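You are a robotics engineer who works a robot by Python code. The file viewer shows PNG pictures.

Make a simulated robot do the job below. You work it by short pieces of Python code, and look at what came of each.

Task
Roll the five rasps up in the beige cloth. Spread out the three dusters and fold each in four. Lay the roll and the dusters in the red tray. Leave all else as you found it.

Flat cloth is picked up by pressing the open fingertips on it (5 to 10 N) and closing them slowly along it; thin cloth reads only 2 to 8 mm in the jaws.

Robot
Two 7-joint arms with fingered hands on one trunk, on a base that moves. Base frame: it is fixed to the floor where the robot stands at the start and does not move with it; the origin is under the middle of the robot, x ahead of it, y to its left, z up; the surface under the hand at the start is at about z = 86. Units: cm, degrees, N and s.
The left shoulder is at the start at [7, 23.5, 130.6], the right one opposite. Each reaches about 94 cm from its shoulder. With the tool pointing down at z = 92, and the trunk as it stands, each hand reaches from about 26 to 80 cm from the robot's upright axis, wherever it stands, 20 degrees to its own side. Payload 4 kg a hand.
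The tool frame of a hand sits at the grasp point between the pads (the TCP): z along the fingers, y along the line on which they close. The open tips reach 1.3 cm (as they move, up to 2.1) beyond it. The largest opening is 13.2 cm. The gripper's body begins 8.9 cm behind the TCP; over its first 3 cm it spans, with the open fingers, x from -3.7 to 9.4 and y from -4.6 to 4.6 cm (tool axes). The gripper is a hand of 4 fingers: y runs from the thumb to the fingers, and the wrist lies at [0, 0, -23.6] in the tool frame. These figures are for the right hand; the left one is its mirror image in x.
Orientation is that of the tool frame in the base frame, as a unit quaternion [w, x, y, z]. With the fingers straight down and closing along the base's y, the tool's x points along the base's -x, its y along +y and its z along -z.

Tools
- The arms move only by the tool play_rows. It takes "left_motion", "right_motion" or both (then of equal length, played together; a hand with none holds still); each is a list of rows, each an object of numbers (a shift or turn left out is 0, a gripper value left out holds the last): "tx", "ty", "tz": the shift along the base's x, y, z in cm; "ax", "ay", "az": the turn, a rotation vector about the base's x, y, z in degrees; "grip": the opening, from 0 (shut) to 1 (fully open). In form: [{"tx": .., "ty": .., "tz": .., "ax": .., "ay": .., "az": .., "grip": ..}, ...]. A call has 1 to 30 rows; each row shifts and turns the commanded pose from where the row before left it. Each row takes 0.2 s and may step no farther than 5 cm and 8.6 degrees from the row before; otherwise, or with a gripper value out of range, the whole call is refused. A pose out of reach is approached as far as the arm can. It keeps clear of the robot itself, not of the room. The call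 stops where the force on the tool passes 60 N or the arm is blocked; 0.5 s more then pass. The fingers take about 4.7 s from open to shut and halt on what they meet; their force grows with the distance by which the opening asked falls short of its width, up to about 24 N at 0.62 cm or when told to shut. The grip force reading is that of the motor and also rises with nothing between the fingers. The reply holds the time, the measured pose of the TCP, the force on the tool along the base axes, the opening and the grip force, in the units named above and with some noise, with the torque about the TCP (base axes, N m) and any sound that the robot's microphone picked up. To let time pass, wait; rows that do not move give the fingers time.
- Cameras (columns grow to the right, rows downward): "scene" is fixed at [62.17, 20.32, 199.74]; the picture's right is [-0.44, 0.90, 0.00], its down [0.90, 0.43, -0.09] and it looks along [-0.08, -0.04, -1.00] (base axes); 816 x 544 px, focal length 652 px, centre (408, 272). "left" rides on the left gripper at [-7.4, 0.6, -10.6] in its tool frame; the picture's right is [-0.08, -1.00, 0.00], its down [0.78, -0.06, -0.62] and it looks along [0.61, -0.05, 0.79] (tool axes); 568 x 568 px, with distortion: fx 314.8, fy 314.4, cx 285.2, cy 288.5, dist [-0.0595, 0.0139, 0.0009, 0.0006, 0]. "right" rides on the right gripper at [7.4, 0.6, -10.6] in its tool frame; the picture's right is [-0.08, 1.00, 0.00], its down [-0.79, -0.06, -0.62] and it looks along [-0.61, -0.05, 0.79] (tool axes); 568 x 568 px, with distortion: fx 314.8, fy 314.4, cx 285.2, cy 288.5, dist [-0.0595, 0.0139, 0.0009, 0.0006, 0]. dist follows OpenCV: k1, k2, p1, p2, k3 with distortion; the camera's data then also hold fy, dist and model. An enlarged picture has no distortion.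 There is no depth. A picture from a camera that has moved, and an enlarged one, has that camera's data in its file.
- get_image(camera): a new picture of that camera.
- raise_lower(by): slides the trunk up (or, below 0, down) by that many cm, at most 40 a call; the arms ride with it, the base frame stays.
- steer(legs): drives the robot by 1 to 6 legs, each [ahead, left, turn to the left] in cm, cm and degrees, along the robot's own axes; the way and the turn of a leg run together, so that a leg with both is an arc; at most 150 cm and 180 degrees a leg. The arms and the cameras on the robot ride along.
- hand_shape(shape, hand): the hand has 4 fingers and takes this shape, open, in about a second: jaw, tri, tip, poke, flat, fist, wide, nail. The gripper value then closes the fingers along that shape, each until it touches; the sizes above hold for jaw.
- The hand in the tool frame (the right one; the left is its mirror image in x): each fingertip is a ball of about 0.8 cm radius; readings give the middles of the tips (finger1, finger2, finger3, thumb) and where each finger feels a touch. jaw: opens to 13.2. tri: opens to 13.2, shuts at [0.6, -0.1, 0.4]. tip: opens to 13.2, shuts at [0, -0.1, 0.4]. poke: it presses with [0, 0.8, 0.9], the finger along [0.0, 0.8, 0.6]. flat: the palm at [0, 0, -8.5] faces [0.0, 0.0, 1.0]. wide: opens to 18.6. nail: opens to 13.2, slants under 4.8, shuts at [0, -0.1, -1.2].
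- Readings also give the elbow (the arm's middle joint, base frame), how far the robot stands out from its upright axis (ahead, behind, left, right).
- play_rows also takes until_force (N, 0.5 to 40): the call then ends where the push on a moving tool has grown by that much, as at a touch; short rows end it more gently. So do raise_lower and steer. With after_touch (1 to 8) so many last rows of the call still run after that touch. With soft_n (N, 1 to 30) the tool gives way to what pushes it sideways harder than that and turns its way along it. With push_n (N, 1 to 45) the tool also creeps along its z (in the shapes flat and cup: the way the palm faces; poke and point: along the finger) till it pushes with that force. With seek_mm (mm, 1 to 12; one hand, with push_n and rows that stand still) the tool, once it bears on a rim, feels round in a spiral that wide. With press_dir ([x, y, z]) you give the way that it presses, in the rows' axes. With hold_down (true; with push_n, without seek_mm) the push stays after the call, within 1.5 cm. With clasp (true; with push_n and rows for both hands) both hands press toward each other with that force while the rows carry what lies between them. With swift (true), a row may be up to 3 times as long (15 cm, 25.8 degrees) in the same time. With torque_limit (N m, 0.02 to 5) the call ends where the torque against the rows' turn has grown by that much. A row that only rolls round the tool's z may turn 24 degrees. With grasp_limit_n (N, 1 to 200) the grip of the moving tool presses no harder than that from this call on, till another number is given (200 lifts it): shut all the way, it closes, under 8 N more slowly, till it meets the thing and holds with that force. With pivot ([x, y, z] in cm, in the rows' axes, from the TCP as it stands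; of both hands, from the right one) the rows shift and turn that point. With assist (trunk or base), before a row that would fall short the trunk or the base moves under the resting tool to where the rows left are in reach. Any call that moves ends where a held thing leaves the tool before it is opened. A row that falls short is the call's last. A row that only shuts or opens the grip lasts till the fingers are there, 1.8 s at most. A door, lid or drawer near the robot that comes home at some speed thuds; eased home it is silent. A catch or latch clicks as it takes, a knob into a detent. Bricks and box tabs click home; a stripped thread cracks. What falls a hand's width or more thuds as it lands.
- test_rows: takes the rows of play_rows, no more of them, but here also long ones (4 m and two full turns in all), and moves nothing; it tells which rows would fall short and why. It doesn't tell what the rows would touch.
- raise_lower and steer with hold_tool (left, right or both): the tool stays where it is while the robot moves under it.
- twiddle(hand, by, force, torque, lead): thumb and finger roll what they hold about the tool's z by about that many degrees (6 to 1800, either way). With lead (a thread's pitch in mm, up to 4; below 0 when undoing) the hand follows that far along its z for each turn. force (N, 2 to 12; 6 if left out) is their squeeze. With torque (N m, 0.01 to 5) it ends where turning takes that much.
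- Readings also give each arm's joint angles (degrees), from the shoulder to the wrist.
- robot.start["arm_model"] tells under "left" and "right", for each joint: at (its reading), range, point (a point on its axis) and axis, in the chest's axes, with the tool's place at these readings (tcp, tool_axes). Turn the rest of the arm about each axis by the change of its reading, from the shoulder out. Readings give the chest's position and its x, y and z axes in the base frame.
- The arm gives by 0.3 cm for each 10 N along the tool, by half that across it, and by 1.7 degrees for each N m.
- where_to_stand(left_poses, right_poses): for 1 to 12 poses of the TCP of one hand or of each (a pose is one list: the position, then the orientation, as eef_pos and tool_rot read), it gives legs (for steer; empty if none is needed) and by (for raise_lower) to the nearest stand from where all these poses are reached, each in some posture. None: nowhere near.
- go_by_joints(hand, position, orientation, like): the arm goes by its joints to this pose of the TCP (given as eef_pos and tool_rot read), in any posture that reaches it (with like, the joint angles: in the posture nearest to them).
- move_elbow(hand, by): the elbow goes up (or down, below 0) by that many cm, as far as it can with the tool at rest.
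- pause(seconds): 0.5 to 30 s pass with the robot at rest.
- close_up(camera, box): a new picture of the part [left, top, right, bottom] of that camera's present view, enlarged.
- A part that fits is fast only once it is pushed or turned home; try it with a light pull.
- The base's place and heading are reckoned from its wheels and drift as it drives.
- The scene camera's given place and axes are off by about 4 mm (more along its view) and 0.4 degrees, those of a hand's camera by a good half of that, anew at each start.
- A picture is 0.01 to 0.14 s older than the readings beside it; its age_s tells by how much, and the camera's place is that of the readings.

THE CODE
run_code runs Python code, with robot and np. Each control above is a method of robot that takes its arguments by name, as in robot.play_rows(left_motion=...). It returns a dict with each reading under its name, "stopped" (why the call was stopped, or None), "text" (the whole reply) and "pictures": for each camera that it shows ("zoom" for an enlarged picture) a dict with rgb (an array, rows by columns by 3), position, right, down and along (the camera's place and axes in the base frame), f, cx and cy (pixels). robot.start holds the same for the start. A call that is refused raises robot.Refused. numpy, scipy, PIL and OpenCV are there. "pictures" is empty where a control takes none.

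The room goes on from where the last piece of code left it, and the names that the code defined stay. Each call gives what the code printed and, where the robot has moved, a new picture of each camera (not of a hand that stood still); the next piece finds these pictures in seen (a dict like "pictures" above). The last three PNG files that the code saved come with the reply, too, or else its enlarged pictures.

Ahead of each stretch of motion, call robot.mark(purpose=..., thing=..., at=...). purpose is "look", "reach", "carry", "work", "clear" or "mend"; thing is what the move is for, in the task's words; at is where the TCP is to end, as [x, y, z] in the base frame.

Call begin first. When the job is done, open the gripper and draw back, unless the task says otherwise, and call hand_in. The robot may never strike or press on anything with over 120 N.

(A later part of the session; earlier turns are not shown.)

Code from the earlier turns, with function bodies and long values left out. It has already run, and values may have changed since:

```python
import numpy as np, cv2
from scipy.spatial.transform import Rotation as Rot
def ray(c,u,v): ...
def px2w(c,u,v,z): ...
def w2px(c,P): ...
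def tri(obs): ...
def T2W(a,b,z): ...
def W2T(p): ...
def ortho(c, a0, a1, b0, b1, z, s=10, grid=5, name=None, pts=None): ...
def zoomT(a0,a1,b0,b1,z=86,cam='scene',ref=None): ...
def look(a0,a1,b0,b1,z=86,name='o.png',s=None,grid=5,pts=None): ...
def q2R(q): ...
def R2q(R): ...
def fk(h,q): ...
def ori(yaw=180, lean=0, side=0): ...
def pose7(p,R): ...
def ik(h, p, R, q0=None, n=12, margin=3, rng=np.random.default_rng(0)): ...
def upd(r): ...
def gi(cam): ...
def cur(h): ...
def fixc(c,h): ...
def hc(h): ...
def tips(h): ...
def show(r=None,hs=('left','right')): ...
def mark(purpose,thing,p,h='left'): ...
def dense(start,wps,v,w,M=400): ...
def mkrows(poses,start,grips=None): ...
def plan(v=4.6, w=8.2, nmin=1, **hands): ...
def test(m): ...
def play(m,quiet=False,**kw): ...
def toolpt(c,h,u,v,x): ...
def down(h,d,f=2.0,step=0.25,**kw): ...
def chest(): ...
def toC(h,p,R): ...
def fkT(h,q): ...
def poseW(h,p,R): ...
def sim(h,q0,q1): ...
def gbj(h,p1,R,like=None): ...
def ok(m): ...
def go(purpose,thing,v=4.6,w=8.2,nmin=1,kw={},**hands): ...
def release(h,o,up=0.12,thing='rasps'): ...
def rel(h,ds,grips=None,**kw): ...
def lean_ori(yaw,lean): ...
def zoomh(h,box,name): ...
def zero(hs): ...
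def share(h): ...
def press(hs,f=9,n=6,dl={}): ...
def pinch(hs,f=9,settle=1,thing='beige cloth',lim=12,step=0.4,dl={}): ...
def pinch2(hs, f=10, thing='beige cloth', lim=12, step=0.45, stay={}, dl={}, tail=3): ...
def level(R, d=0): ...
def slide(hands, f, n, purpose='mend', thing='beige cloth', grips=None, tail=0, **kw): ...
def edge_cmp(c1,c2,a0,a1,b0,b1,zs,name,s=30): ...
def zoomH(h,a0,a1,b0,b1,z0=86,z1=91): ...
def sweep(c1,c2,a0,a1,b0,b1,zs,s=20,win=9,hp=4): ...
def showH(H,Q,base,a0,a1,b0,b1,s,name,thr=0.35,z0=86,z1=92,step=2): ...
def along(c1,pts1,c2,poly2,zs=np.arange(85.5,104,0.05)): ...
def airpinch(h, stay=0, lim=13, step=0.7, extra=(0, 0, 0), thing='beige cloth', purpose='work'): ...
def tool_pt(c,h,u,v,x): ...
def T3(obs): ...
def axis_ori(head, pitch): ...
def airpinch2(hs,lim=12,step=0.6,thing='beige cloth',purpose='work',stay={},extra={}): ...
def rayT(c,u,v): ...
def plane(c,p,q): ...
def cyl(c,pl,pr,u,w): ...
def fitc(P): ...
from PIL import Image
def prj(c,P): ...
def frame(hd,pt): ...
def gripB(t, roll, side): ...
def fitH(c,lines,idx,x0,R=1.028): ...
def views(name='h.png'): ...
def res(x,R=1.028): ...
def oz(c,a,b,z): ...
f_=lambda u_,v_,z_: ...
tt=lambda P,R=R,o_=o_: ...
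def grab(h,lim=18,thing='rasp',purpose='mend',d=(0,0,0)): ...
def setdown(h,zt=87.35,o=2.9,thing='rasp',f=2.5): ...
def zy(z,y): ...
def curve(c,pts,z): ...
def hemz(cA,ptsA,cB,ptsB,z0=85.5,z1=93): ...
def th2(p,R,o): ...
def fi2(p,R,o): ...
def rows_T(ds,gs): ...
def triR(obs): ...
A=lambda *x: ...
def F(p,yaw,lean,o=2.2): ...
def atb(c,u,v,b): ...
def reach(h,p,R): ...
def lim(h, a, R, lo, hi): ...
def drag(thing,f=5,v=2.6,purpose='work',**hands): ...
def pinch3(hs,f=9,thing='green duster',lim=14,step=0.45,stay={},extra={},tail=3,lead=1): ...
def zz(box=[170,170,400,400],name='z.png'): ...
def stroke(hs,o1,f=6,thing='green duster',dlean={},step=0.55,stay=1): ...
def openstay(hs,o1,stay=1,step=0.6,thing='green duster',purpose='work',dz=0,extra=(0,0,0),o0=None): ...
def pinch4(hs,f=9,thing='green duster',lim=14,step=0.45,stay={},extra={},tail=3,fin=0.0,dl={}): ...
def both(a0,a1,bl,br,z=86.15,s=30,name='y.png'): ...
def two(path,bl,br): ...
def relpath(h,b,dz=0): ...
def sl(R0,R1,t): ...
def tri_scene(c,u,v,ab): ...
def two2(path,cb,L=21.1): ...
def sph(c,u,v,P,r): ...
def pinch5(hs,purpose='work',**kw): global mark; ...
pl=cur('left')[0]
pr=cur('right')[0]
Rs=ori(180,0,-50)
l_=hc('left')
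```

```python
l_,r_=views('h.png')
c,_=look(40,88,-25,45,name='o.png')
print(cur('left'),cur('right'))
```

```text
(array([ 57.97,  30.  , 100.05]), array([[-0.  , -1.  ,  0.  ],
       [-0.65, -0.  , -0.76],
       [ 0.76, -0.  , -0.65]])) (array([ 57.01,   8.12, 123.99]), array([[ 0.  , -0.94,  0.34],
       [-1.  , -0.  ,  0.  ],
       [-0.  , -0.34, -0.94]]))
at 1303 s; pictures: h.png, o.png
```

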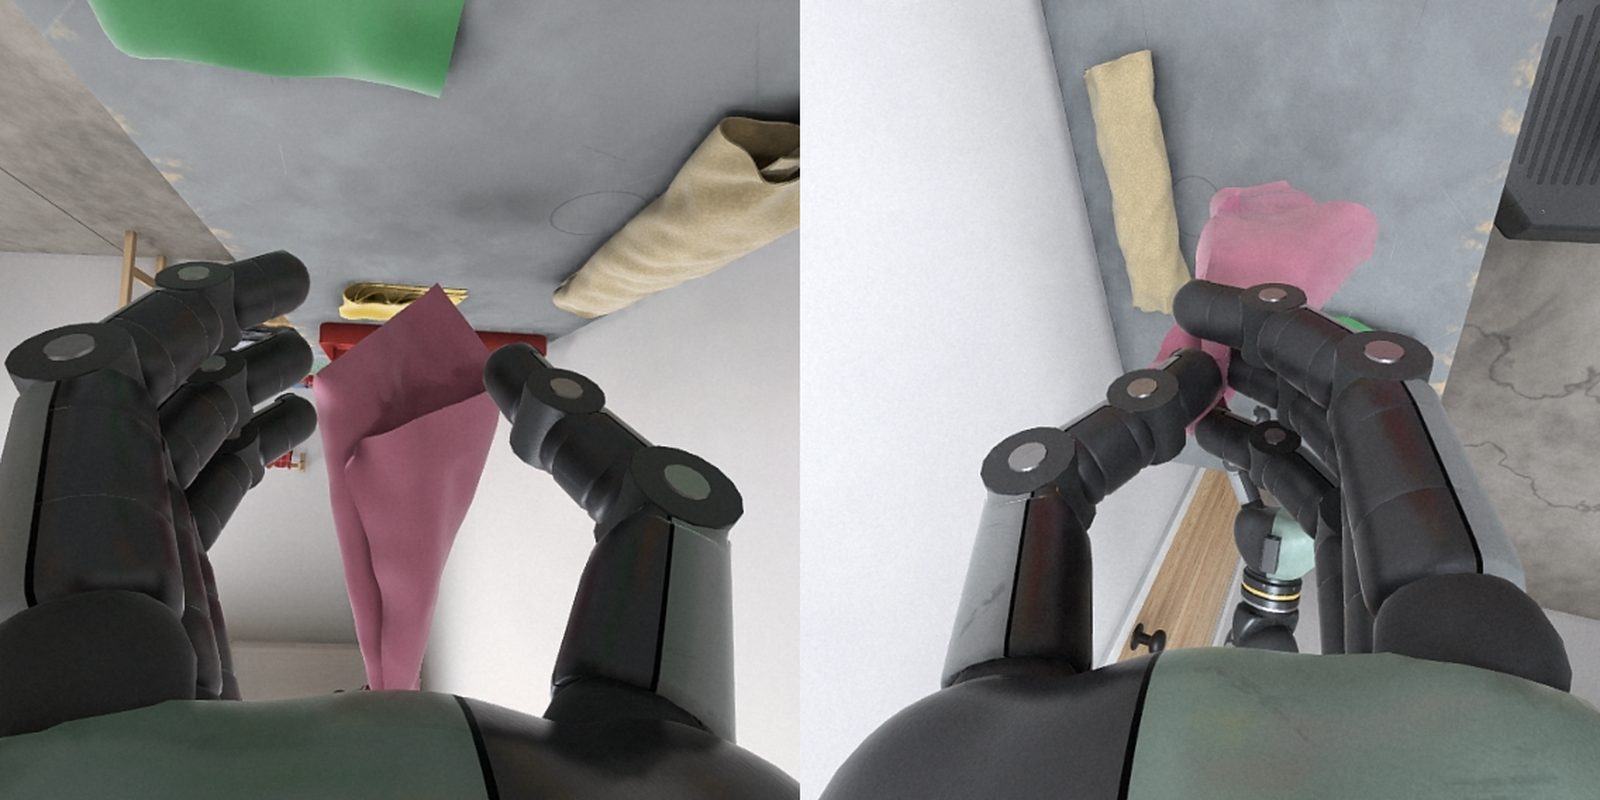

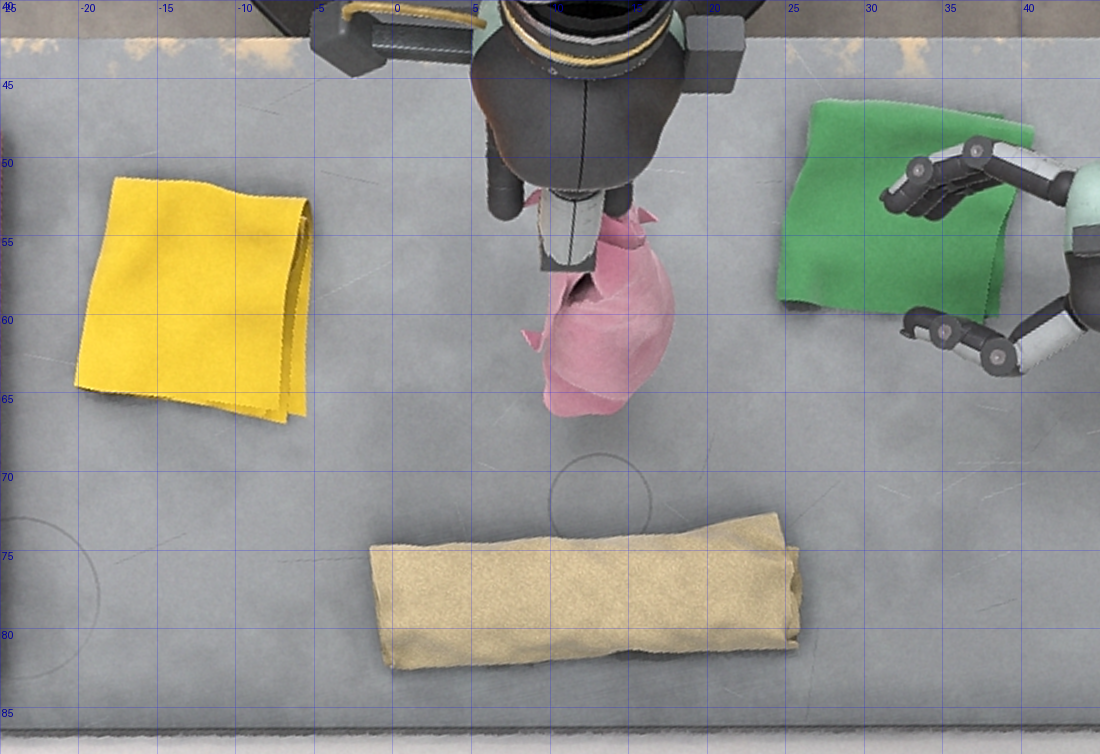

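```python
print(tri_scene(l_,247,330,(54.0,16.8)))
print(tri_scene(l_,310,202,(61.2,8.3)))
print(tri_scene(l_,222,266,(53.0,8.5)))
zoomh('left',[190,180,400,500],'z1.png')
c,_=look(48,70,2,24,name='o.png',grid=2)
```

```text
(array([ 55.62,  14.98, 103.88]), array([ 55.76,  14.97, 103.86]))
(array([61.36,  8.2 , 89.85]), array([61.34,  8.19, 89.85]))
(array([52.09,  8.46, 97.71]), array([54.23,  8.16, 97.47]))
at 1303 s; pictures: z1.png, o.png
```

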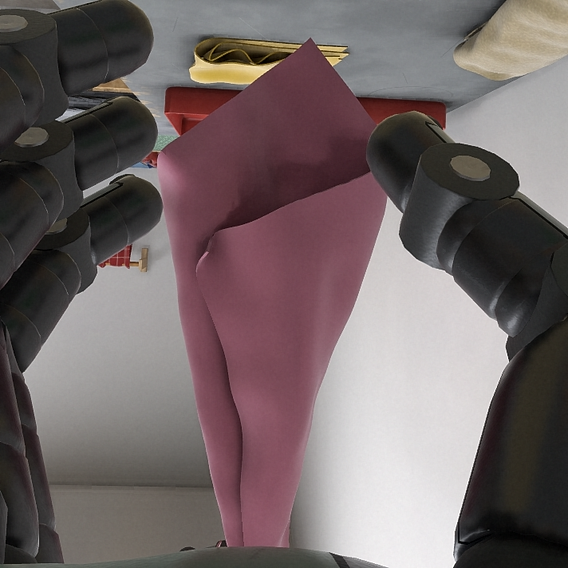

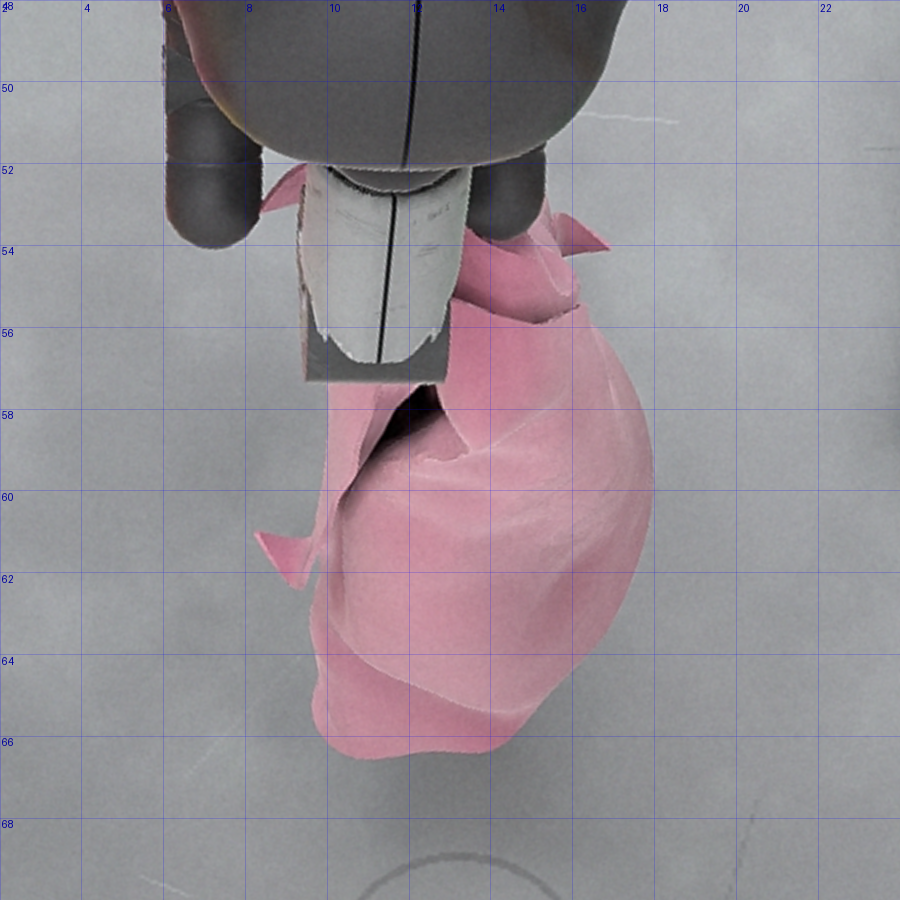

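```python
def rz(phi,R): return Rot.from_euler('z',phi,degrees=True).as_matrix()@R
RL=rz(45,ori(180,0,-62)); print(RL.round(2))
G=A(56.4,14.4,104.6); P0=G-RL[:,2]*6.5
print(P0)
r=go('reach','pink duster',left=[(P0,RL,4.2)])
l_=hc('left');Image.fromarray(l_['rgb']).resize((1000,1000),Image.LANCZOS).save('h.png')
c,_=look(44,70,0,28,name='o.png',grid=2)
```

```text
[[ 0.33 -0.71  0.62]
 [-0.33 -0.71 -0.62]
 [ 0.88 -0.   -0.47]]
[ 52.34  18.46 107.65]
TEST 8 left hand would fall short: row 6, 7, 8 (row 6: joint 4 at its end (1 is at the shoulder); short by 2.4 cm and 7.0 degrees; the last pose is in reach with the trunk moved by 10.0 cm; with assist the robot looks for a place from which the rows are in reach)
left fingertips at the last pose, as now bent (base frame): [[43.2, 29.0, 105.4], [44.2, 28.4, 107.4], [45.1, 27.8, 109.4], [47.6, 34.2, 107.4]]
Traceback (most recent call last):
  File "code497", line 5, in <module>
    r=go('reach','pink duster',left=[(P0,RL,4.2)])
  File "code22", line 21, in go
    if not ok(m): raise RuntimeError('not in reach')
                  ^^^^^^^^^^^^^^^^^^^^^^^^^^^^^^^^^^
RuntimeError: not in reach
at 1303 s; pictures: scene
```

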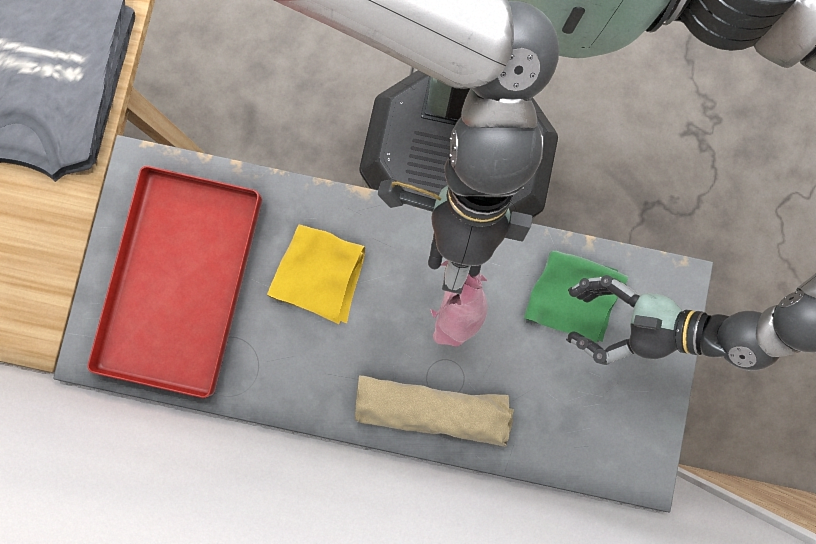

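```python
for phi,sd in [(38,-62),(32,-62),(25,-62),(38,-72),(32,-72),(45,-75)]:
    RL=rz(phi,ori(180,0,sd)); G=A(56.4,14.4,104.6); P0=G-RL[:,2]*6.0
    m=plan(left=[(P0,RL,4.2),(G,RL,4.2)])
    print(phi,sd,ok(m))
```

```text
TEST 9 left hand would fall short: row 5, 6, 7 (row 5: joint 4 at its end (1 is at the shoulder); short by 0.9 cm and 3.0 degrees; another posture of the arm reaches the last pose; with assist the robot looks for a place from which the rows are in reach)
left fingertips at the last pose, as now bent (base frame): [[47.9, 26.3, 102.3], [48.7, 25.6, 104.3], [49.6, 24.9, 106.4], [52.8, 30.9, 104.4]]
38 -62 False
TEST 8 left hand would fall short: row 5, 6 (row 5: joint 4 at its end (1 is at the shoulder); short by 0.8 cm and 2.0 degrees; another posture of the arm reaches the last pose; with assist the robot looks for a place from which the rows are in reach)
left fingertips at the last pose, as now bent (base frame): [[47.7, 26.5, 102.3], [48.4, 25.8, 104.3], [49.2, 25.0, 106.3], [53.1, 30.6, 104.3]]
32 -62 False
25 -62 True
TEST 9 left hand would fall short: row 6, 7 (row 6: joint 4 at its end (1 is at the shoulder); short by 1.7 cm and 6.0 degrees; another posture of the arm reaches the last pose; with assist the robot looks for a place from which the rows are in reach)
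left fingertips at the last pose, as now bent (base frame): [[48.2, 26.0, 102.2], [48.8, 25.6, 104.4], [49.3, 25.1, 106.6], [52.8, 30.9, 104.4]]
38 -72 False
32 -72 True
TEST 10 left hand would fall short: row 6, 7, 8 (row 6: joint 4 at its end (1 is at the shoulder); short by 1.6 cm and 6.0 degrees; another posture of the arm reaches the last pose; with assist the robot looks for a place from which the rows are in reach)
left fingertips at the last pose, as now bent (base frame): [[48.6, 25.7, 102.2], [49.1, 25.4, 104.4], [49.6, 25.1, 106.6], [52.5, 31.2, 104.4]]
45 -75 False
at 1303 s; pictures: scene
```

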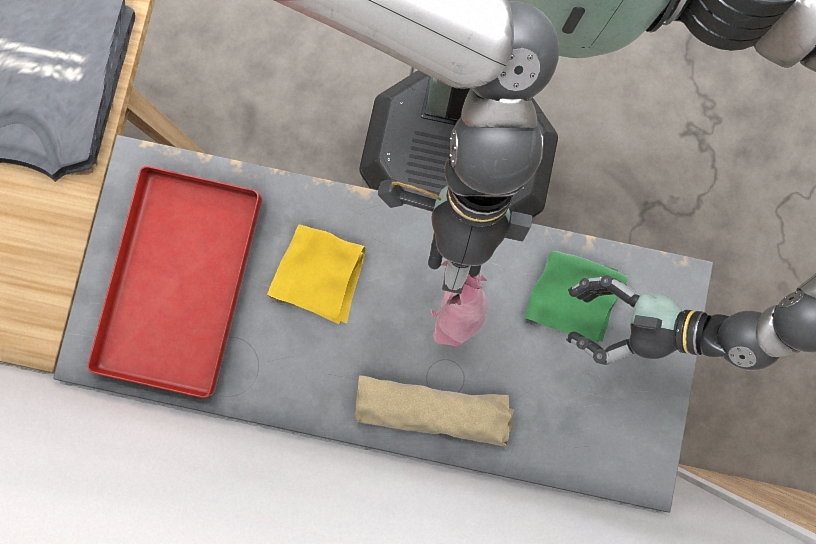

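```python
RL=rz(32,ori(180,0,-72)); G=A(56.4,14.4,104.6); P0=G-RL[:,2]*6.0
r=go('reach','pink duster',left=[(P0,RL,4.2)])
l_=hc('left');Image.fromarray(l_['rgb']).resize((1000,1000),Image.LANCZOS).save('h.png')
c,_=look(44,70,0,28,name='o.png',grid=2)
```

```text
TEST 7 left hand would fall short: row 7 (row 7: joint 4 at its end (1 is at the shoulder); short by 0.4 cm and 1.0 degrees; another posture of the arm reaches the last pose; with assist the robot looks for a place from which the rows are in reach)
left fingertips at the last pose, as now bent (base frame): [[43.9, 30.3, 104.1], [44.4, 29.8, 106.3], [44.9, 29.3, 108.4], [49.0, 34.6, 106.3]]
Traceback (most recent call last):
  File "code499", line 2, in <module>
    r=go('reach','pink duster',left=[(P0,RL,4.2)])
  File "code22", line 21, in go
    if not ok(m): raise RuntimeError('not in reach')
                  ^^^^^^^^^^^^^^^^^^^^^^^^^^^^^^^^^^
RuntimeError: not in reach
at 1303 s; pictures: scene
```

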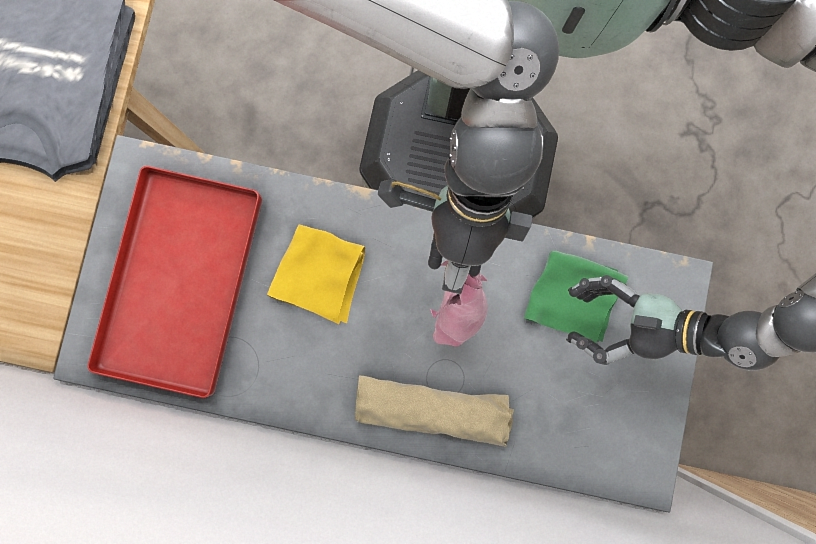

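```python
RL=rz(26,ori(180,0,-68)); G=A(56.4,14.4,104.6); P0=G-RL[:,2]*5.5
r=go('reach','pink duster',left=[(P0,RL,4.2)])
l_=hc('left');Image.fromarray(l_['rgb']).resize((1000,1000),Image.LANCZOS).save('h.png')
c,_=look(44,70,0,28,name='o.png',grid=2)
```

```text
t 1304.6 stopped None chest [ 12.89  11.1  130.23]
  left T [ 54.15  18.97 106.63] y [-0.9  -0.43  0.  ] z [ 0.4  -0.84 -0.37] F [-0.56 -0.17  0.1 ] open 4.28 gf 0.0 q [  87.   83. -118.  142.   -4.   -1.  -26.]
  >> left joints allow a turn about the tool's z of: [140.0, -190.0]
at 1305 s; pictures: scene, left, h.png, o.png
```

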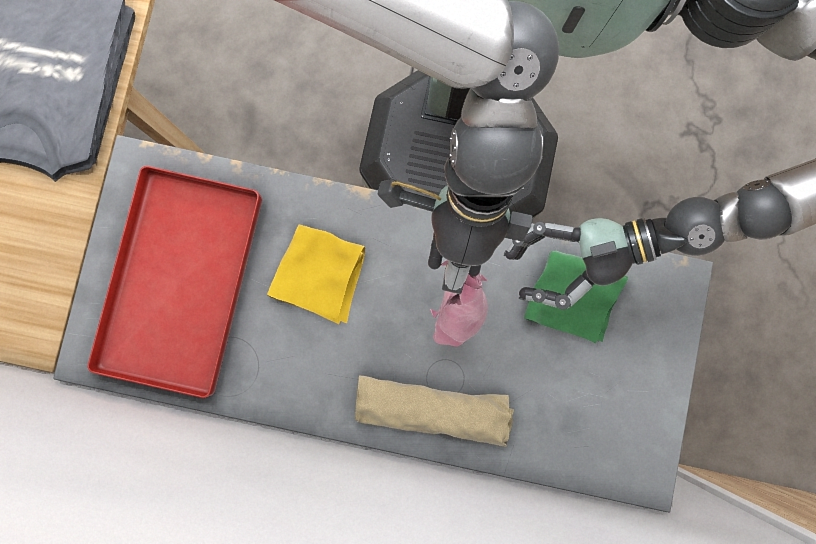

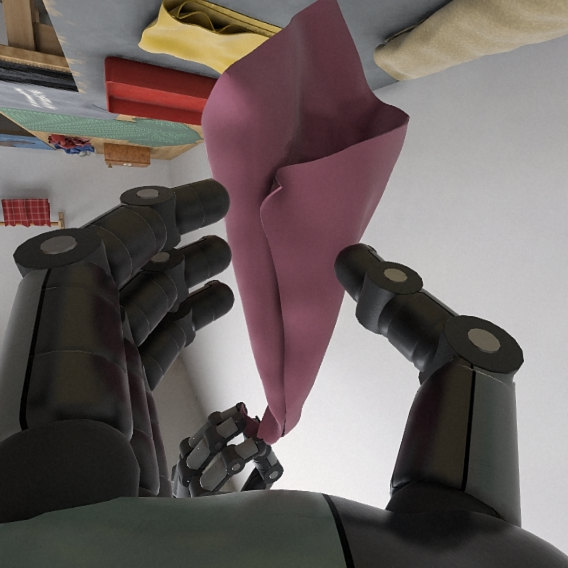

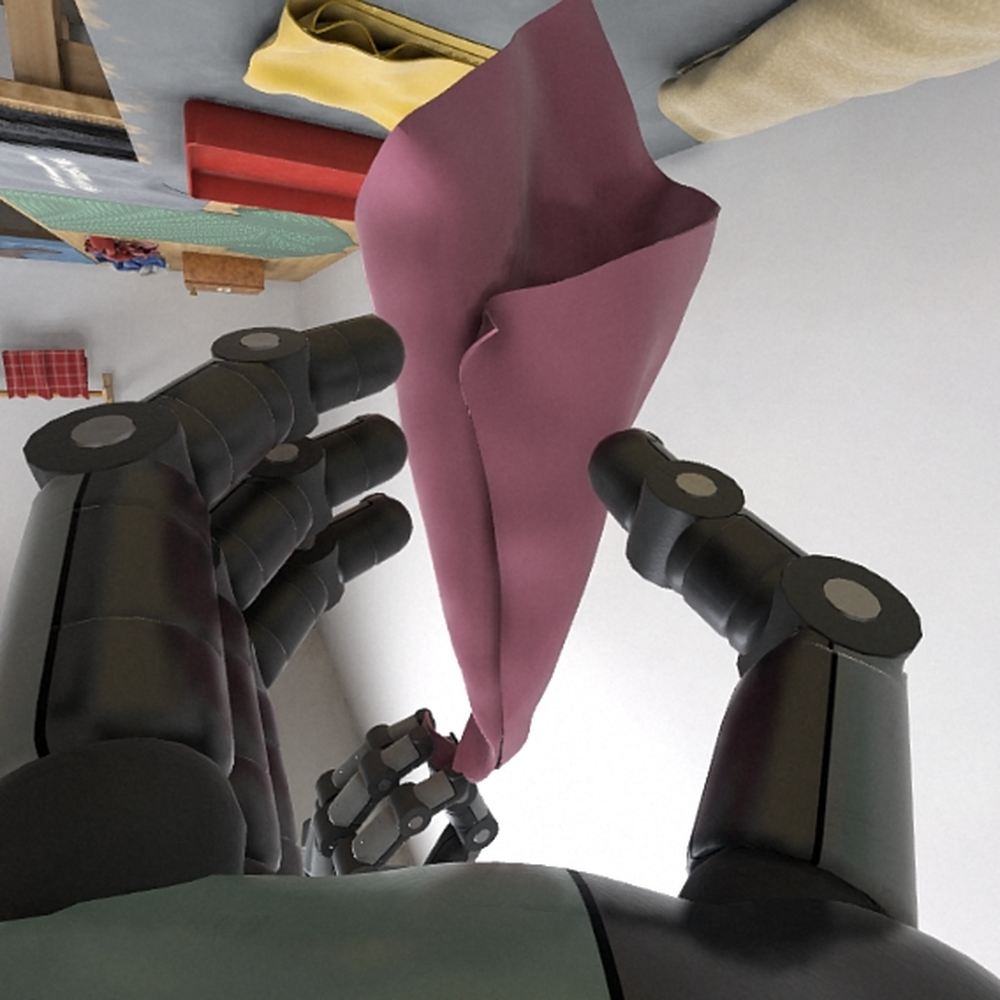

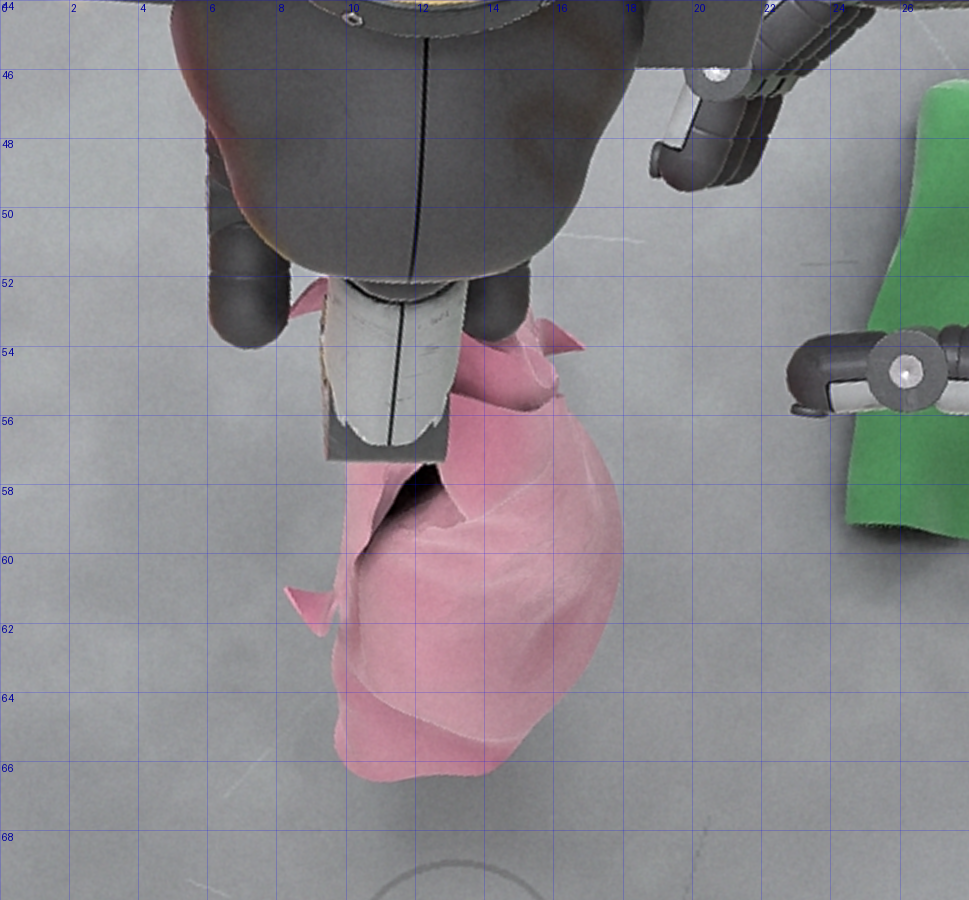

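```python
k=568/1000
print('tip',tri_scene(l_,497*k,330*k,(54.05,16.85)))
print('edge',tri_scene(l_,462*k,370*k,(53.2,15.4)))
print('base',tri_scene(l_,487*k,300*k,(54.3,15.6)))
print('bulge',tri_scene(l_,620*k,262*k,(59.5,17.9)))
print(tips('left'))
zoomh('left',[200,130,380,310],'z1.png')
```

```text
tip (array([ 55.67,  15.05, 103.18]), array([ 55.73,  15.08, 103.18]))
edge (array([ 55.2 ,  13.76, 104.43]), array([ 55.14,  13.74, 104.43]))
base (array([ 55.76,  14.05, 102.3 ]), array([ 55.86,  14.1 , 102.3 ]))
bulge (array([ 59.4 ,  15.57, 100.86]), array([ 60.25,  16.23, 100.89]))
[[ 51.37  18.   104.36]
 [ 51.77  17.27 106.41]
 [ 52.21  16.57 108.65]
 [ 56.95  19.98 106.45]]
at 1305 s; pictures: z1.png
```

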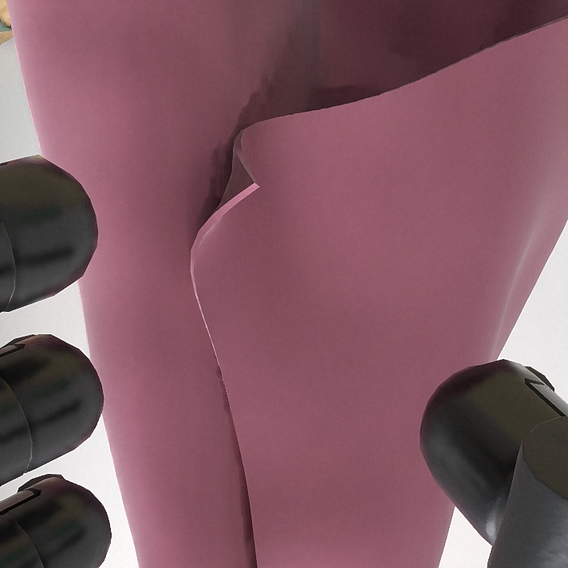

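```python
RL=rz(42,ori(180,0,-68)); o=5.0
P1=fi2(A(53.7,12.7,104.0),RL,o); print(P1, P1-RL[:,1]*(o/2+1))
m=plan(left=[(P1,RL,o)],v=2.0,w=4); print(ok(m))
if ok(m):
    r=go('reach','pink duster',v=2.0,w=4,left=[(P1,RL,o)])
    print(tips('left'))
    l_=hc('left');Image.fromarray(l_['rgb']).resize((1000,1000),Image.LANCZOS).save('h.png')
    c,_=look(44,70,0,28,name='o.png',grid=2)
```

```text
[ 55.84  15.25 104.19] [ 58.44  17.59 104.19]
TEST 7 left hand would fall short: row 4, 5 (row 4: joint 4 at its end (1 is at the shoulder); short by 0.7 cm and 3.0 degrees; the last pose is in reach with the trunk moved by 5.0 cm; with assist the robot looks for a place from which the rows are in reach)
left fingertips at the last pose, as now bent (base frame): [[47.7, 27.0, 101.8], [48.4, 26.5, 104.0], [49.2, 26.1, 106.1], [51.6, 31.5, 104.1]]
False
TEST 7 left hand would fall short: row 4, 5 (row 4: joint 4 at its end (1 is at the shoulder); short by 0.7 cm and 3.0 degrees; the last pose is in reach with the trunk moved by 5.0 cm; with assist the robot looks for a place from which the rows are in reach)
left fingertips at the last pose, as now bent (base frame): [[47.7, 27.0, 101.8], [48.4, 26.5, 104.0], [49.2, 26.1, 106.1], [51.6, 31.5, 104.1]]
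at 1305 s; pictures: scene
```

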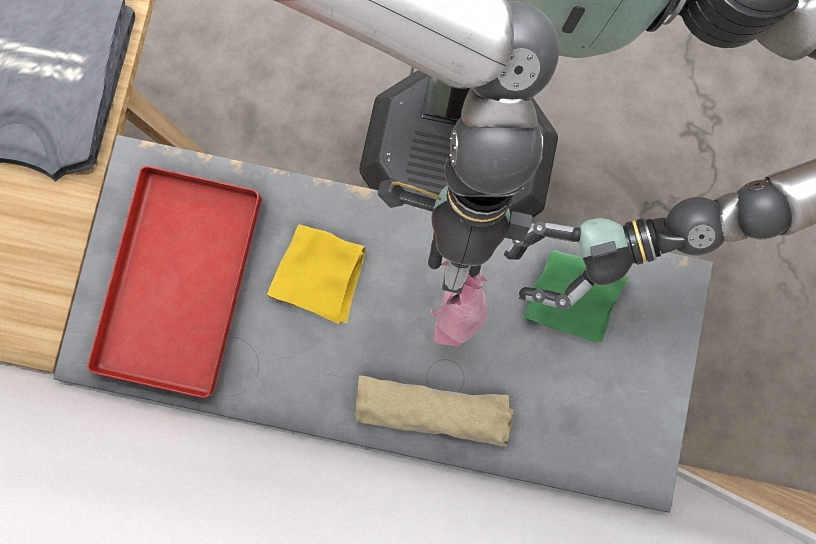

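```python
o=5.0
for phi in (38,36,34,32):
    RL=rz(phi,ori(180,0,-68))
    P1=fi2(A(53.7,12.7,104.0),RL,o)
    m=plan(left=[(P1,RL,o)],v=2.0,w=4)
    if ok(m): break
print(phi,P1, P1-RL[:,1]*(o/2+1))
r=go('reach','pink duster',v=2.0,w=4,left=[(P1,RL,o)])
print(tips('left'))
l_=hc('left');Image.fromarray(l_['rgb']).resize((1000,1000),Image.LANCZOS).save('h.png')
c,_=look(44,70,0,28,name='o.png',grid=2)
```

```text
38 [ 56.02  15.1  104.19] [ 58.77  17.25 104.19]
t 1306.3 stopped None chest [ 12.91  11.06 130.25]
  left T [ 56.01  15.1  104.19] y [-0.79 -0.62  0.  ] z [ 0.57 -0.73 -0.37] F [-0.26 -0.24  0.2 ] open 5.0 gf 0.1 q [  80.   69. -124.  144.   16.  -24.  -31.]
  >> left joints allow a turn about the tool's z of: [140.0, -200.0]
[[ 53.11  13.39 101.88]
 [ 53.71  12.74 103.99]
 [ 54.24  12.02 106.13]
 [ 58.84  16.98 104.09]]
at 1307 s; pictures: scene, left, h.png, o.png
```

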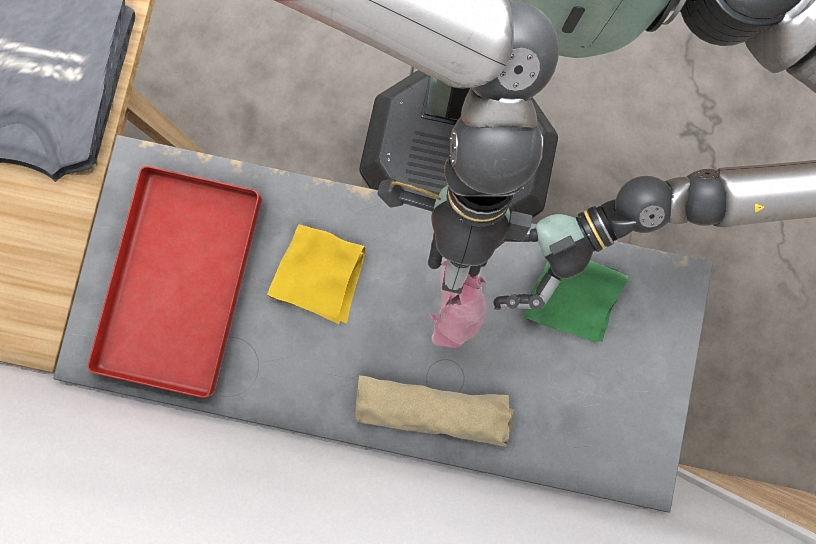

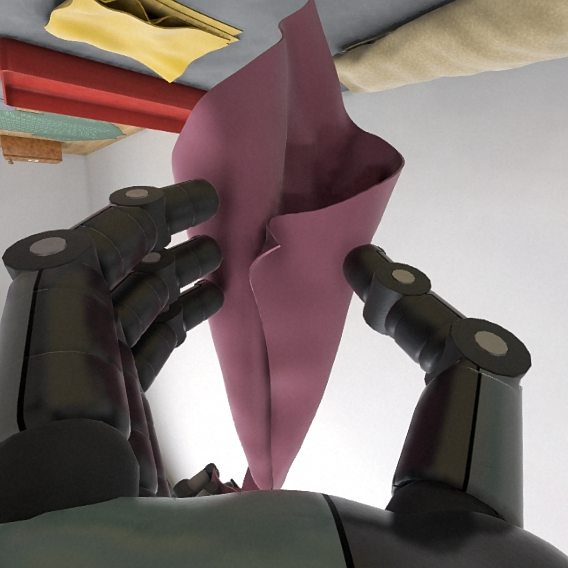

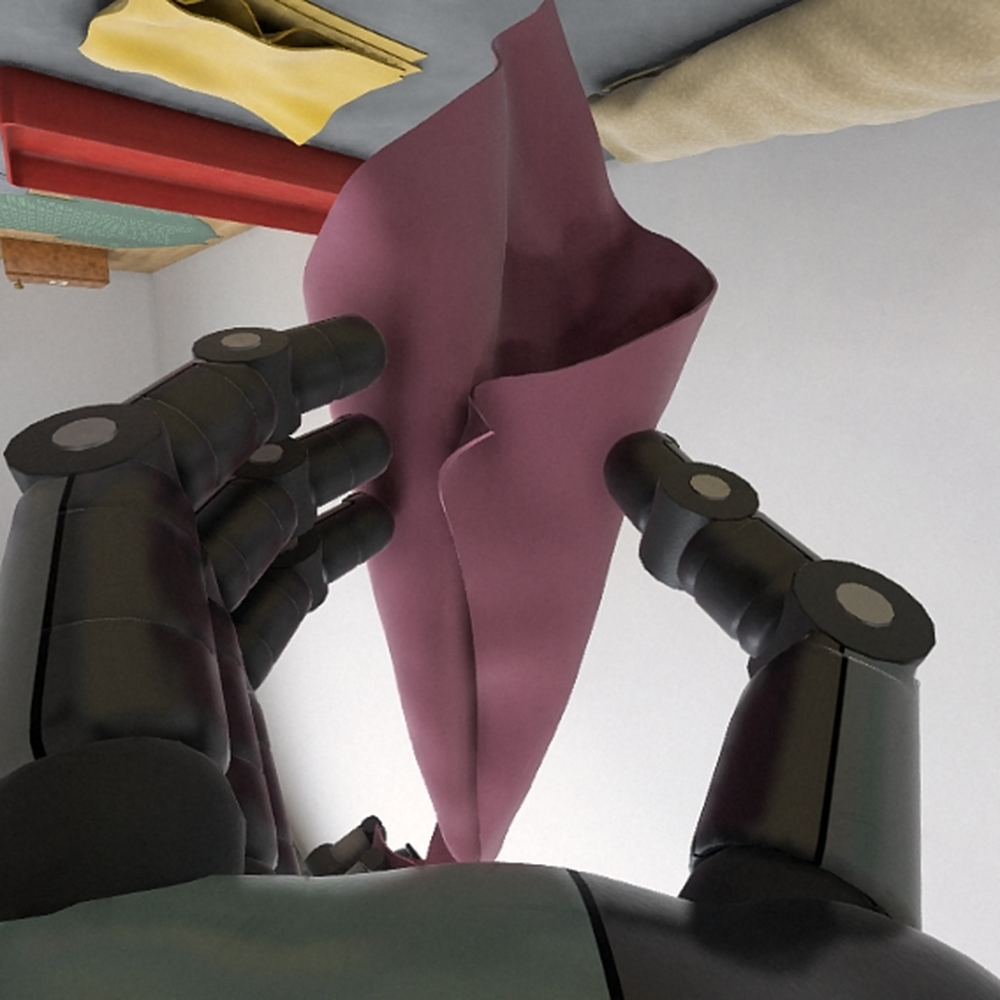

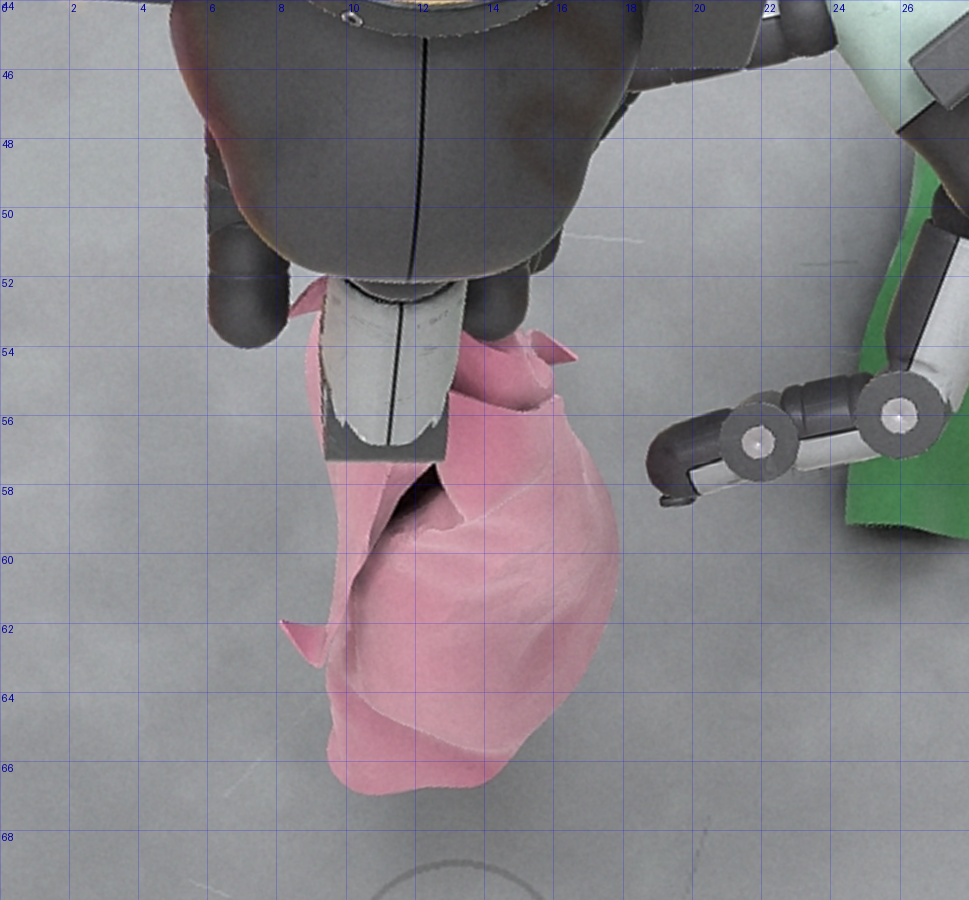

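```python
p,R=cur('left')
r=go('reach','pink duster',v=0.7,w=4,left=[(p+A(1.8,0.15,-0.2),R,5.0)])
print(tips('left'))
l_=hc('left');Image.fromarray(l_['rgb']).resize((1000,1000),Image.LANCZOS).save('h.png')
c,_=look(44,70,0,28,name='o.png',grid=2)
```

```text
t 1309.4 stopped None chest [ 12.92  11.06 130.25]
  left T [ 57.83  15.25 104.03] y [-0.79 -0.62  0.  ] z [ 0.57 -0.73 -0.37] F [-0.29 -0.34  0.4 ] open 5.0 gf 0.1 q [  81.   68. -122.  141.   14.  -23.  -28.]
  >> left joints allow a turn about the tool's z of: [140.0, -200.0]
[[ 54.92  13.55 101.72]
 [ 55.53  12.9  103.83]
 [ 56.05  12.17 105.97]
 [ 60.66  17.14 103.93]]
at 1310 s; pictures: scene, left, h.png, o.png
```

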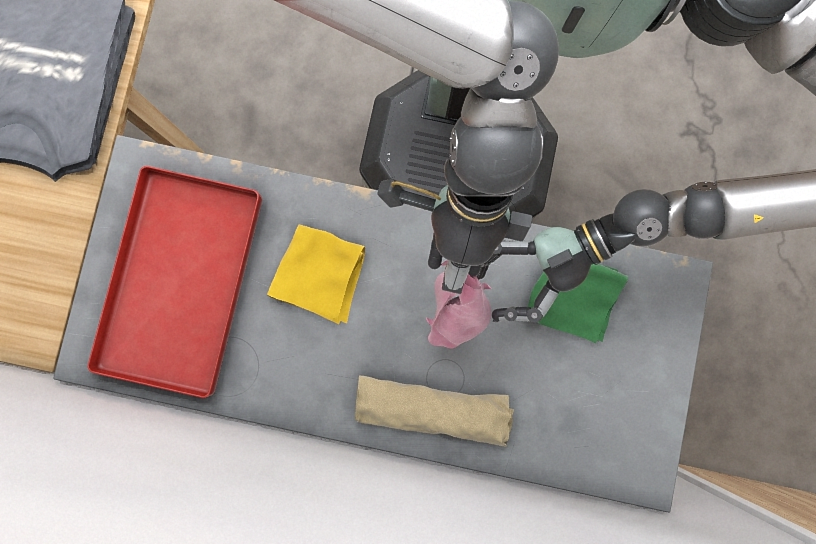

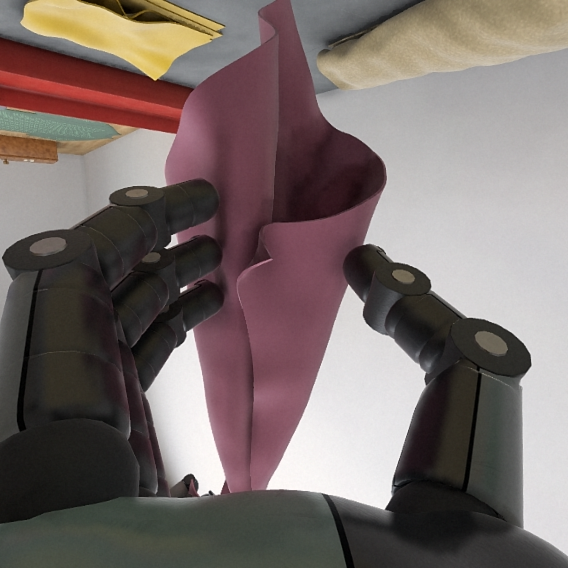

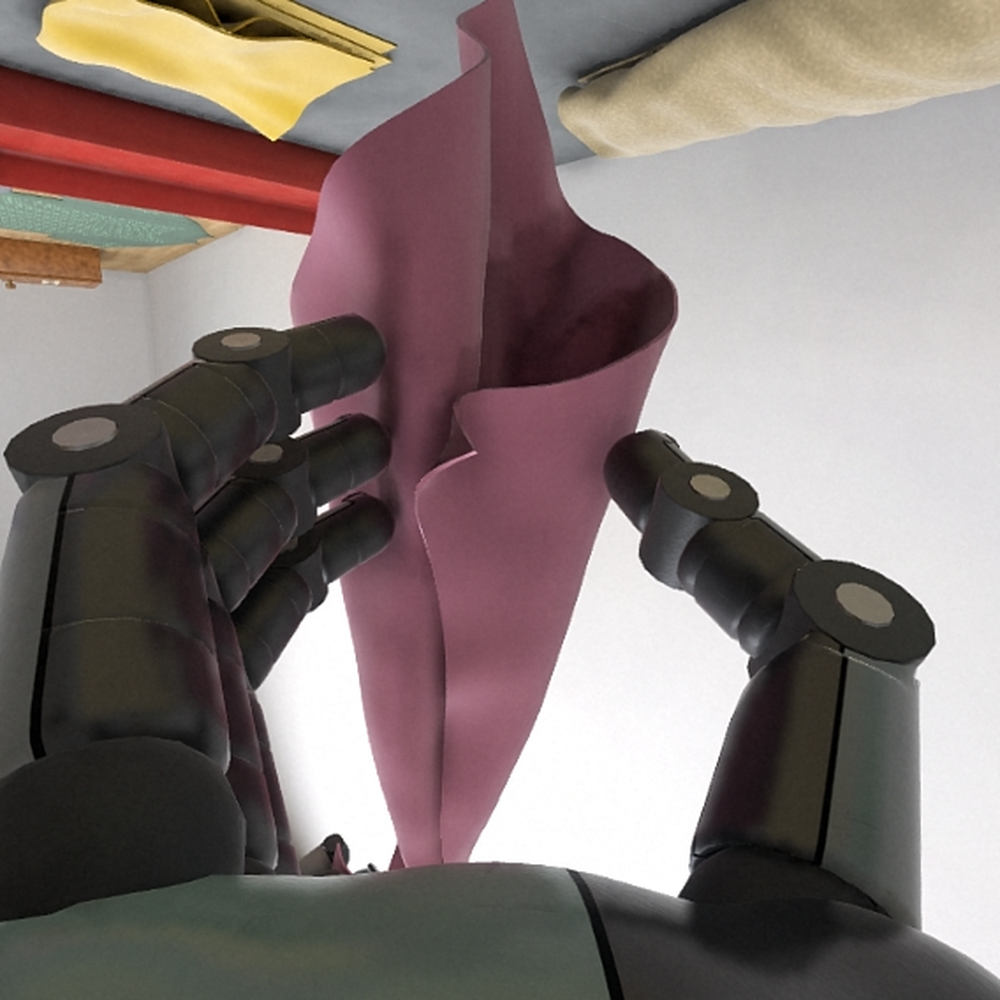

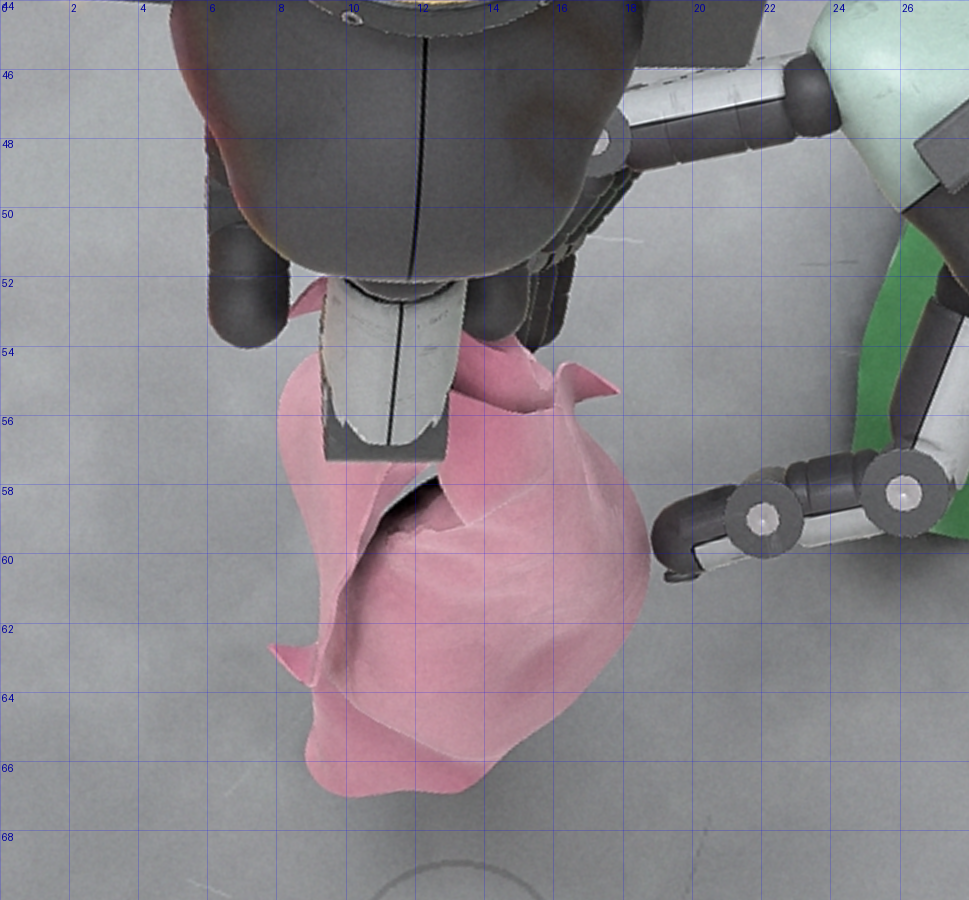

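```python
p,R=cur('left'); t=tips('left')
P1=fi2(t[1]+A(-0.2,0.5,0.3),R,1.8)
r=go('work','pink duster',v=0.45,w=4,nmin=6,left=[(P1,R,1.8)])
print(tips('left'))
l_=hc('left');zoomh('left',[150,120,420,390],'z1.png')
c,_=look(44,70,0,28,name='o.png',grid=2)
```

```text
t 1311.3 stopped None chest [ 12.91  11.06 130.25]
  left T [ 56.39  14.82 104.26] y [-0.79 -0.62  0.  ] z [ 0.57 -0.73 -0.37] F [-0.31 -0.44  0.3 ] open 1.8 gf 9.5 q [  80.   68. -122.  143.   15.  -25.  -30.]
  >> left joints allow a turn about the tool's z of: [140.0, -200.0]
[[ 55.    14.46 102.07]
 [ 55.64  13.87 104.1 ]
 [ 56.1   13.12 106.31]
 [ 57.25  15.48 104.29]]
at 1312 s; pictures: scene, left, z1.png, o.png
```

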